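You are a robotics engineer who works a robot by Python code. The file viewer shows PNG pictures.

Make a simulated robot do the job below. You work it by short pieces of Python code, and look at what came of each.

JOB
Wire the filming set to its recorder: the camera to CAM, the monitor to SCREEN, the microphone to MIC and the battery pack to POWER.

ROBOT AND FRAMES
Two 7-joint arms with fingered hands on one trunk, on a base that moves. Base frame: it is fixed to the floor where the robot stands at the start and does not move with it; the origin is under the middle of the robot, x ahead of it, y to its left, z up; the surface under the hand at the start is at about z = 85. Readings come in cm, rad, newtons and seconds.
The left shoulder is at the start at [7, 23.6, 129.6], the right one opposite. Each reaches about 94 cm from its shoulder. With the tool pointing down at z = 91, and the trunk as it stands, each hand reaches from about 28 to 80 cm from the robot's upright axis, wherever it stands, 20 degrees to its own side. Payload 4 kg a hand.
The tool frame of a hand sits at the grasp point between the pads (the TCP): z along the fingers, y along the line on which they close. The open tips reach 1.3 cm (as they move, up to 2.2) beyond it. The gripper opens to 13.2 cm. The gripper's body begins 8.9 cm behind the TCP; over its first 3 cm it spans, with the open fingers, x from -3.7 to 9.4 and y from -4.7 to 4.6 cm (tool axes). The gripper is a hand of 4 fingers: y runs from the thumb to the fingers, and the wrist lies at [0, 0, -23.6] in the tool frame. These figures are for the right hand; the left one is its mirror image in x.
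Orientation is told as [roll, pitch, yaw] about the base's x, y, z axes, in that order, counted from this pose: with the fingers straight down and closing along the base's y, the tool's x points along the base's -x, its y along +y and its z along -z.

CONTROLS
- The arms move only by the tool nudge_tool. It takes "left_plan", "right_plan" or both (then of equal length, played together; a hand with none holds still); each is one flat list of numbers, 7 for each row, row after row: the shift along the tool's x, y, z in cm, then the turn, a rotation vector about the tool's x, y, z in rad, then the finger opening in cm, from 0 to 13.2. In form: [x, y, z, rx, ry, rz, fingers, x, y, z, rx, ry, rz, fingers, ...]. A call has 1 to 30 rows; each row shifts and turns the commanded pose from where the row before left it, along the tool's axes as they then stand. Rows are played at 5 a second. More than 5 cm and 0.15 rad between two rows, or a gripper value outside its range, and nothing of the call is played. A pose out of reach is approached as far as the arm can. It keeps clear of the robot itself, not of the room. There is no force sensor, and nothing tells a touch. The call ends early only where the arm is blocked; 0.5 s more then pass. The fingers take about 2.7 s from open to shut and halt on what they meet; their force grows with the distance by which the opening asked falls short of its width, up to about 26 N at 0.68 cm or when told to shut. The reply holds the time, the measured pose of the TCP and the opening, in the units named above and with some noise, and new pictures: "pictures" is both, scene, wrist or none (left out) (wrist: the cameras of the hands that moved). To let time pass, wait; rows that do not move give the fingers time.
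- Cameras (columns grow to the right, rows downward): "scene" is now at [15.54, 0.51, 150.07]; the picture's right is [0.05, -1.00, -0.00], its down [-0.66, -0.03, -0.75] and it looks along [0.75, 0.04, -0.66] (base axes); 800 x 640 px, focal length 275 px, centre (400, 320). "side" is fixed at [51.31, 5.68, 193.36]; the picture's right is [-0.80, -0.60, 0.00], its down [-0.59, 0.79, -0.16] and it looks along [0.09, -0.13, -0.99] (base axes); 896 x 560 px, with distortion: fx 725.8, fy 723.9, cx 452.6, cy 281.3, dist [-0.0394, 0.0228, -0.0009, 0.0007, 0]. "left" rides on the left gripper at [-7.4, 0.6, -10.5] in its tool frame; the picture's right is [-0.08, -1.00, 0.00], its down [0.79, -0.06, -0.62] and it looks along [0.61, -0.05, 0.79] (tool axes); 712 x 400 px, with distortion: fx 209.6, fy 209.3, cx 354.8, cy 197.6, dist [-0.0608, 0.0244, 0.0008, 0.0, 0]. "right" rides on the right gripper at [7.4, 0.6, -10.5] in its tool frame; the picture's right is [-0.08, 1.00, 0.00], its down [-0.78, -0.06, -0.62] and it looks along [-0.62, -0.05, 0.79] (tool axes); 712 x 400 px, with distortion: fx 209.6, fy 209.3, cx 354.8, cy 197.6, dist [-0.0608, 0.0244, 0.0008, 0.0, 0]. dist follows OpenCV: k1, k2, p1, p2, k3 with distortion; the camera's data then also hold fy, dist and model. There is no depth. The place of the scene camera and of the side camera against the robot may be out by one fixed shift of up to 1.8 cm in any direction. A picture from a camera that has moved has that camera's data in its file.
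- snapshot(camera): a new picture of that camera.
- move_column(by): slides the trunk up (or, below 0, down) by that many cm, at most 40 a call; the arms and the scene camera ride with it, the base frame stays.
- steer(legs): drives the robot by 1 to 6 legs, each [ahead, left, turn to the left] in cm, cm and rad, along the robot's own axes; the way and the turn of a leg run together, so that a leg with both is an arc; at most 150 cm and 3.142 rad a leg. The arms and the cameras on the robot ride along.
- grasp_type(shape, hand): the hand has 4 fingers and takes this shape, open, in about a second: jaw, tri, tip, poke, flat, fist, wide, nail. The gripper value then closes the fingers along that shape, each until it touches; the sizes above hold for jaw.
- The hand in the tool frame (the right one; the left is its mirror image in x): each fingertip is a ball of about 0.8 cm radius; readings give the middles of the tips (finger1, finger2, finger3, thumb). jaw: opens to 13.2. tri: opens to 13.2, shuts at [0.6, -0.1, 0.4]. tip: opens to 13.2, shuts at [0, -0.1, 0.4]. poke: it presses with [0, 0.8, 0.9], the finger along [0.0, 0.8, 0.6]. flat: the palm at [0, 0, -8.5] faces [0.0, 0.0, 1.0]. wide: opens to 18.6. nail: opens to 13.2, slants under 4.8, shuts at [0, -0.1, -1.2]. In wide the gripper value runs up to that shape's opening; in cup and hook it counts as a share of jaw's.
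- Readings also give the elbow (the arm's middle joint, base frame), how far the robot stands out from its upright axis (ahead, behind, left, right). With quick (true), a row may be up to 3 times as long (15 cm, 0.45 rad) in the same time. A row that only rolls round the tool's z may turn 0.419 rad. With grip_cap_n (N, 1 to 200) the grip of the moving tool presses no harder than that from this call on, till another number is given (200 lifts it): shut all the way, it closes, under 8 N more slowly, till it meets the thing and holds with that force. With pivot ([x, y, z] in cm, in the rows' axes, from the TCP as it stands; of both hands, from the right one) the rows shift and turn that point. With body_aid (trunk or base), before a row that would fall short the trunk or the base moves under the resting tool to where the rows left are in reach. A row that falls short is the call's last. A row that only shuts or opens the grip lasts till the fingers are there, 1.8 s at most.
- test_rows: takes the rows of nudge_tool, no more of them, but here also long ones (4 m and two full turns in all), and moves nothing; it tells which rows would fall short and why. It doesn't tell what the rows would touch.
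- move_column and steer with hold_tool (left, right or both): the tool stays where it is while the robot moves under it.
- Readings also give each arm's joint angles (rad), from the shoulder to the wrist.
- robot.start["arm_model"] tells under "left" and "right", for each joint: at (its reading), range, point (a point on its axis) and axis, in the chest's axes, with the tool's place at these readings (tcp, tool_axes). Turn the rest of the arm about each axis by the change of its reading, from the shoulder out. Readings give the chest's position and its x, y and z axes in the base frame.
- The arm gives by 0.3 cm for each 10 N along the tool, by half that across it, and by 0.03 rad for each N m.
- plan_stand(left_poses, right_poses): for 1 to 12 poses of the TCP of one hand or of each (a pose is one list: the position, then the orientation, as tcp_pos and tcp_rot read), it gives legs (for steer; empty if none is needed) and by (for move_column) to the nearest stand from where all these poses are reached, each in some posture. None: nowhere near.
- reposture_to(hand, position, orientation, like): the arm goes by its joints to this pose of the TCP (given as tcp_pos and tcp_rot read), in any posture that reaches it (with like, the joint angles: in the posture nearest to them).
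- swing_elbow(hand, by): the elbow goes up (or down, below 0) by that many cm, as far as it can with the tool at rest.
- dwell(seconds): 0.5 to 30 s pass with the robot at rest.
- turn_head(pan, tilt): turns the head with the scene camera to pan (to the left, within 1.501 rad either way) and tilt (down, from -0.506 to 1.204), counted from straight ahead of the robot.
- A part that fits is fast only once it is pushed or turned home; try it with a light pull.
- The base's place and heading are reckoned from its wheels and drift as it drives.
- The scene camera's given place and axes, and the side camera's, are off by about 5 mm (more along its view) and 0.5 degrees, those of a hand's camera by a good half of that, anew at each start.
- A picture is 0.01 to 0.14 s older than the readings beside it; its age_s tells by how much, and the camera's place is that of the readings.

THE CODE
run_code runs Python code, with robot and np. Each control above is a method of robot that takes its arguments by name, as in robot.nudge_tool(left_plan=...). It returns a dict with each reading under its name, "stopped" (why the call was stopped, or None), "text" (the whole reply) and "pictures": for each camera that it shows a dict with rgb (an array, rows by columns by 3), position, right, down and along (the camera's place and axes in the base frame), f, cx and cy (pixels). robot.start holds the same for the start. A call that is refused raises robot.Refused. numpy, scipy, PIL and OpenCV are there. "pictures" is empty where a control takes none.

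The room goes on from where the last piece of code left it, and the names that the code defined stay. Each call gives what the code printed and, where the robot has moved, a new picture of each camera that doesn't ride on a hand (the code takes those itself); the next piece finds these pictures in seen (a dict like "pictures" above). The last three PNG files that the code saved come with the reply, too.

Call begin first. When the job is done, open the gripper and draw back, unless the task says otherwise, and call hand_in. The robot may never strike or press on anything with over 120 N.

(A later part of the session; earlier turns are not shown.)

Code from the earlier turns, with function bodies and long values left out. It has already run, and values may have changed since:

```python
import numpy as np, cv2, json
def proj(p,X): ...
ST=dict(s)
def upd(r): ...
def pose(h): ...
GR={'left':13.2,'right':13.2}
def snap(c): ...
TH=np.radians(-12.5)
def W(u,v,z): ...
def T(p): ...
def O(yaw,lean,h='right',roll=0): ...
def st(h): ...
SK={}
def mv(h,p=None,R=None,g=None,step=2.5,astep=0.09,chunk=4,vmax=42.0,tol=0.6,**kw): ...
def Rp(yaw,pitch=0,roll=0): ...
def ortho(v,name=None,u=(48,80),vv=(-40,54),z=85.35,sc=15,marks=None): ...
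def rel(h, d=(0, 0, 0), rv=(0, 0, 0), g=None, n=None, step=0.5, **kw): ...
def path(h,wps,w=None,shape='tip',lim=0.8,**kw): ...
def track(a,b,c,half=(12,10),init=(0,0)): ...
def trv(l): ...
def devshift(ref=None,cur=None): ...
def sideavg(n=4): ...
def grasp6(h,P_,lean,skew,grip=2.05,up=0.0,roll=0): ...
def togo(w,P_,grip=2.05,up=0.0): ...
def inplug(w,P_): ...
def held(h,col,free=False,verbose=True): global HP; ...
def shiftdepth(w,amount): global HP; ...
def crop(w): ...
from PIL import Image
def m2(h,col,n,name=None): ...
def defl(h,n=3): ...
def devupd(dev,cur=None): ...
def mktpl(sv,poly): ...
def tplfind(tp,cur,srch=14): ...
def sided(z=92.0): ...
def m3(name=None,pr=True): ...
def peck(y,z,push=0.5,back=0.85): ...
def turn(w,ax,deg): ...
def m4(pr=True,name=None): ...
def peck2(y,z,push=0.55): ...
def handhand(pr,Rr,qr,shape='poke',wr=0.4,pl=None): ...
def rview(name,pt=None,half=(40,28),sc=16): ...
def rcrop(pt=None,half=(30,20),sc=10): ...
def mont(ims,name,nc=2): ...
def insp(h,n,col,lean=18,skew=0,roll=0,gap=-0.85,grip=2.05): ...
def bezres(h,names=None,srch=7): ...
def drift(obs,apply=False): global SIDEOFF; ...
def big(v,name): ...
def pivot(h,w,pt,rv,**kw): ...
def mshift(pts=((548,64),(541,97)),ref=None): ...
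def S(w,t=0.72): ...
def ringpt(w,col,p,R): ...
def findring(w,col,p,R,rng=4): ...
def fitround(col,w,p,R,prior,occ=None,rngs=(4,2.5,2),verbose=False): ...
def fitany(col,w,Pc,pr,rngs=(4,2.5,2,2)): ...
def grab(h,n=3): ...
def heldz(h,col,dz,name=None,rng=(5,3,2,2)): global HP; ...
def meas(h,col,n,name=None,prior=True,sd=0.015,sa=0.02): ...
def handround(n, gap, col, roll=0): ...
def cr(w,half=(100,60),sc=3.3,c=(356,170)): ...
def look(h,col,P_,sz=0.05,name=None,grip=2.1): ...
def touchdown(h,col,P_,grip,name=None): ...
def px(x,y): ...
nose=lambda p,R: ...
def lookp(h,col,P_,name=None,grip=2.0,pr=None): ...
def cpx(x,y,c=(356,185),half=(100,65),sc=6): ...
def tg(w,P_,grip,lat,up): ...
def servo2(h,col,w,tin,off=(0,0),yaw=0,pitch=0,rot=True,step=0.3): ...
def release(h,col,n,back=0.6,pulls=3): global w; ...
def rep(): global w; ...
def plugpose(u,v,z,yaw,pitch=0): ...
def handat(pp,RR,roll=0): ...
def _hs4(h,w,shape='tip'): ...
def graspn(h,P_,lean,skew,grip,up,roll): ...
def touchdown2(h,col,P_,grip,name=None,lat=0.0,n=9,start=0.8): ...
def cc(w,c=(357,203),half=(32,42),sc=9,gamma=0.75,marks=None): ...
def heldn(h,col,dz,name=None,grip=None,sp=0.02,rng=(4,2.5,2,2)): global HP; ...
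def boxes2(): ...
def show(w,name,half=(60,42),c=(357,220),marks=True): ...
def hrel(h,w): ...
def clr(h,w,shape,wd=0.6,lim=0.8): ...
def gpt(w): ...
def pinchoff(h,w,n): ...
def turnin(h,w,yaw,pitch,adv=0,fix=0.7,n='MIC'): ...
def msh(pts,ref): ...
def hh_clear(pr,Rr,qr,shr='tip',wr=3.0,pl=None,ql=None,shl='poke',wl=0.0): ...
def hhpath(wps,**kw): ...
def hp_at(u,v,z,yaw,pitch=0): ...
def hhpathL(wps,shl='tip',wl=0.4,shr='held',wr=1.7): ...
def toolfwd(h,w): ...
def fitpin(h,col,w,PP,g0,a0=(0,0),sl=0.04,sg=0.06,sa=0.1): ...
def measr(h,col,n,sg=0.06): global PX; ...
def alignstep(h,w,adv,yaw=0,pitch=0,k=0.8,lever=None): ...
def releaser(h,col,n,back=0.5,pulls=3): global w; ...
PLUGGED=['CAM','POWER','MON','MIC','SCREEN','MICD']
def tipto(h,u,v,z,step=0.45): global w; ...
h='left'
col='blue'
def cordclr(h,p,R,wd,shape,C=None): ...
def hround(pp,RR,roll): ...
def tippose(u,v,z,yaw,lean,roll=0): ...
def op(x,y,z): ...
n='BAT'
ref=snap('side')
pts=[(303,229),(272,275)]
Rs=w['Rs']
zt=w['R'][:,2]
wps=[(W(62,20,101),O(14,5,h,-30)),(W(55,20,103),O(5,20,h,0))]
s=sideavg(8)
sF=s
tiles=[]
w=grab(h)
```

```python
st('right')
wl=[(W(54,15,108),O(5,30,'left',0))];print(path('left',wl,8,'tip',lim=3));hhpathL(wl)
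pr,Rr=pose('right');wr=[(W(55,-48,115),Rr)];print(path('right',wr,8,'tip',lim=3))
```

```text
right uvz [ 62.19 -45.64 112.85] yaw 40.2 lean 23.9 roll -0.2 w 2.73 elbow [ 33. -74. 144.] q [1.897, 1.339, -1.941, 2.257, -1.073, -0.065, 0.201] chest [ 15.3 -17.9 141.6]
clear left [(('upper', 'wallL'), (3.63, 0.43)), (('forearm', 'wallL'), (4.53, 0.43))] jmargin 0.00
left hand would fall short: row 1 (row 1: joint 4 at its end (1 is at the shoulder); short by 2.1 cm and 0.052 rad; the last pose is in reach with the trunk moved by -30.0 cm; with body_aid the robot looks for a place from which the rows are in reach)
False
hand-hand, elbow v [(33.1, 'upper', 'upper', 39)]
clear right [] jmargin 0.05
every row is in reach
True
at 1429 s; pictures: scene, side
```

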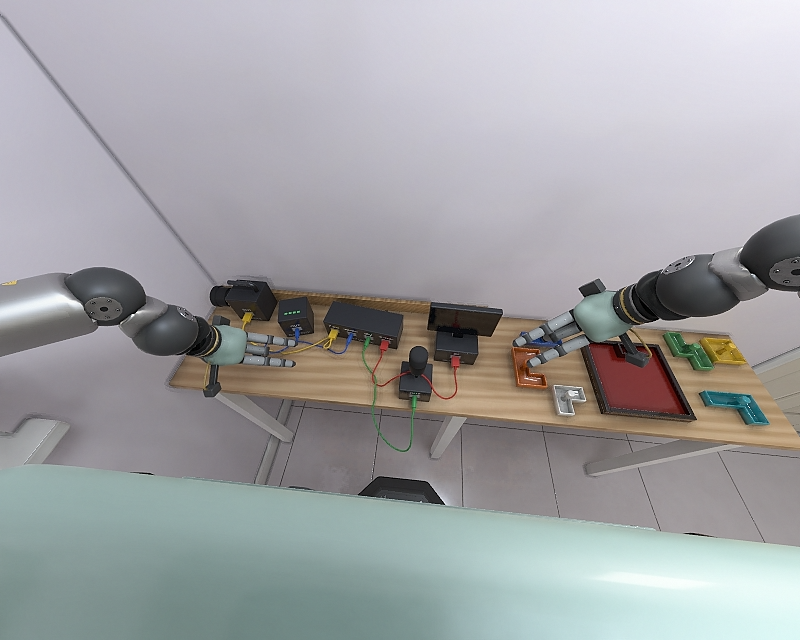

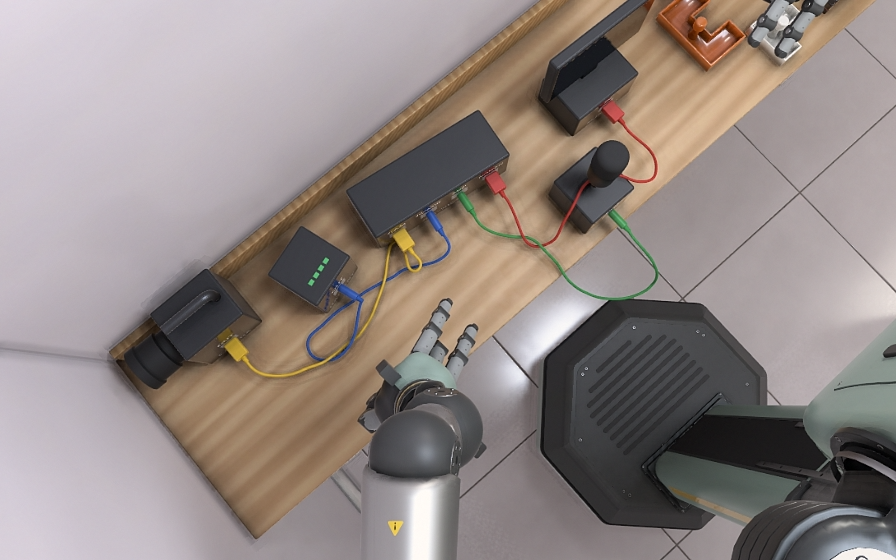

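```python
for hh in ('left','right'):
    upd(robot.grasp_type(shape='jaw',hand=hh));GR[hh]=13.2
try:
    r=upd(robot.move_column(by=8));print(r['text'][:300])
except robot.Refused as e: print('refused',e)
upd(robot.dwell(seconds=8))
st('left');st('right')
s=sideavg(6);devshift(cur=s)
a=robot.start['pictures']['side']['rgb']
Image.fromarray(np.hstack([a,s['rgb']])).save('a.png')
# have the plugs kept their places since the last check?
print({nme:(np.array(track(sF,s,tuple(np.ravel(proj(s,SK[nme][0]-Rp(np.degrees(SK[nme][1]-TH))[:,0]*2.5)).round().astype(int)),(6,6)))*.145).round(2).tolist() for nme in PLUGGED})
sc=snap('scene');Image.fromarray(np.vstack([cv2.resize(robot.start['pictures']['scene']['rgb'][240:500],(1600,520),interpolation=cv2.INTER_CUBIC),cv2.resize(sc['rgb'][240:500],(1600,520),interpolation=cv2.INTER_CUBIC)])).save('b.png')
```

```text
time_s: 1431.6
left_tcp_pos: [58.03, 7.56, 107.43]
left_tcp_rot: [0.007, 0.342, 3.016]
left_width: 13.08
left_shape: jaw
left_fingertips: [[-2.34, 7.4, 0.61], [0.01, 7.25, 0.45], [2.27, 7.37, 0.5], [-0.07, -7.63, 0.33]]
left_joint angles: [1.595, 1.503, -1.944, 2.332, -1.063, -0.49, 0.792]
left_elbo
left uvz [ 55.02  19.81 107.42] yaw 5.2 lean 19.6 roll -0.4 w 13.08 elbow [ 27.  40. 145.] q [1.595, 1.503, -1.943, 2.334, -1.063, -0.489, 0.792] chest [ 15.1 -17.8 145.8]
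right uvz [ 62.21 -45.7  117.25] yaw 40.2 lean 23.9 roll -0.2 w 13.12 elbow [ 33. -74. 148.] q [1.922, 1.337, -1.96, 2.258, -1.073, -0.059, 0.204] chest [ 15.1 -17.8 145.8]
{'recL': [-0.14, -0.43], 'recR': [0.02, -0.16], 'bat': [-0.14, -0.09], 'batF': [-0.15, -0.11], 'cam': [-0.01, -0.01], 'mon': [-0.01, -0.02], 'monL': [-0.0, -0.0], 'mic': [-0.07, -0.08], 'micF': [-0.07, 0.02]}
{'CAM': [0.0, 0.0], 'POWER': [0.0, 0.01], 'MON': [0.0, -0.0], 'MIC': [-0.0, -0.0], 'SCREEN': [0.0, 0.0], 'MICD': [0.0, -0.01], 'CAMERA': [0.0, -0.0], 'BAT': [-0.01, -0.0]}
at 1440 s; pictures: scene, side, a.png, b.png
```

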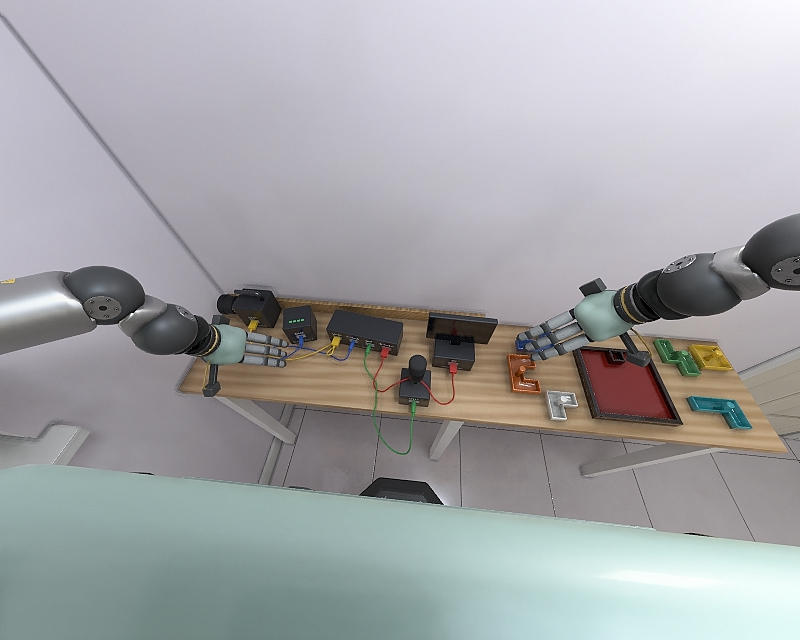

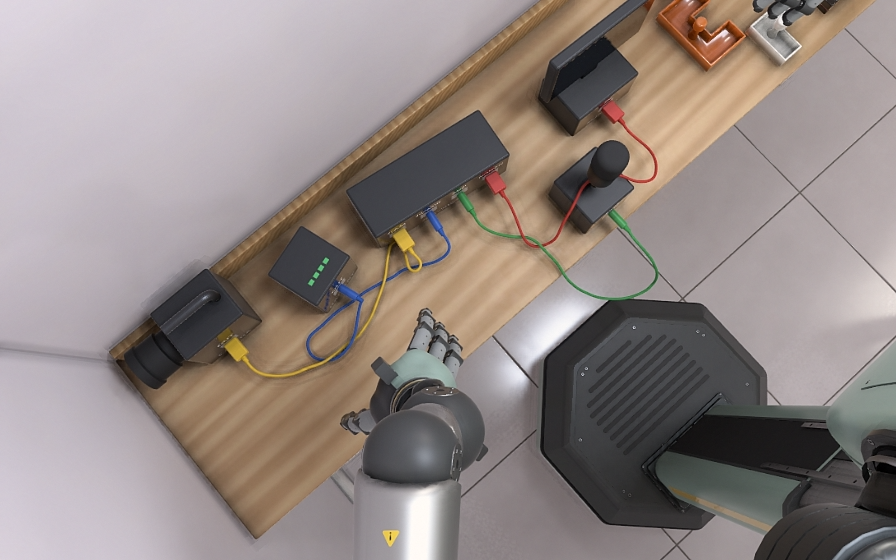

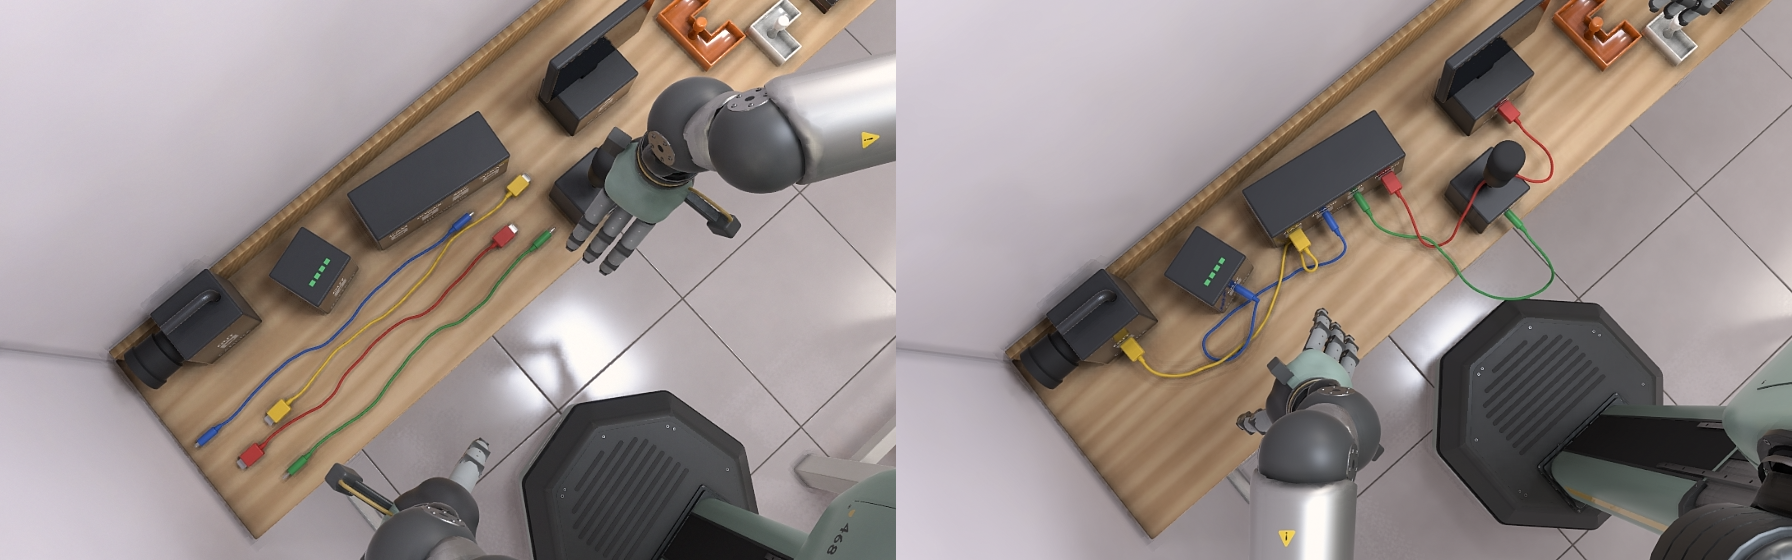

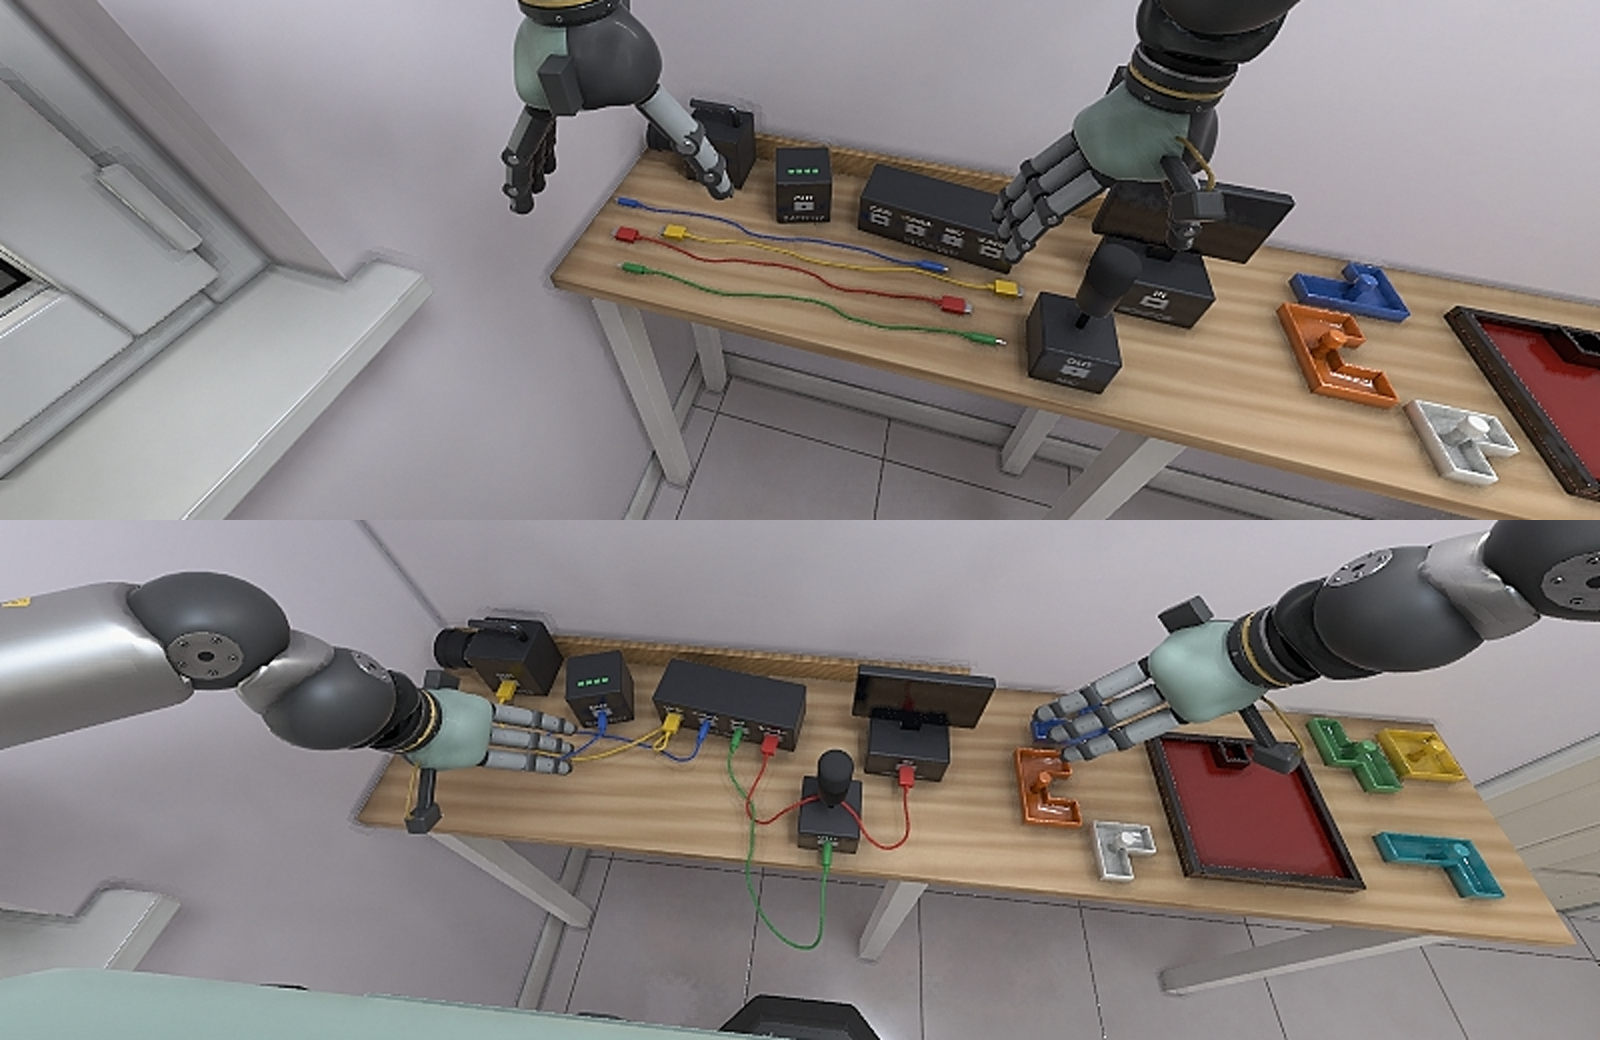

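Request:
hand_in()

```text
Handed in.
```

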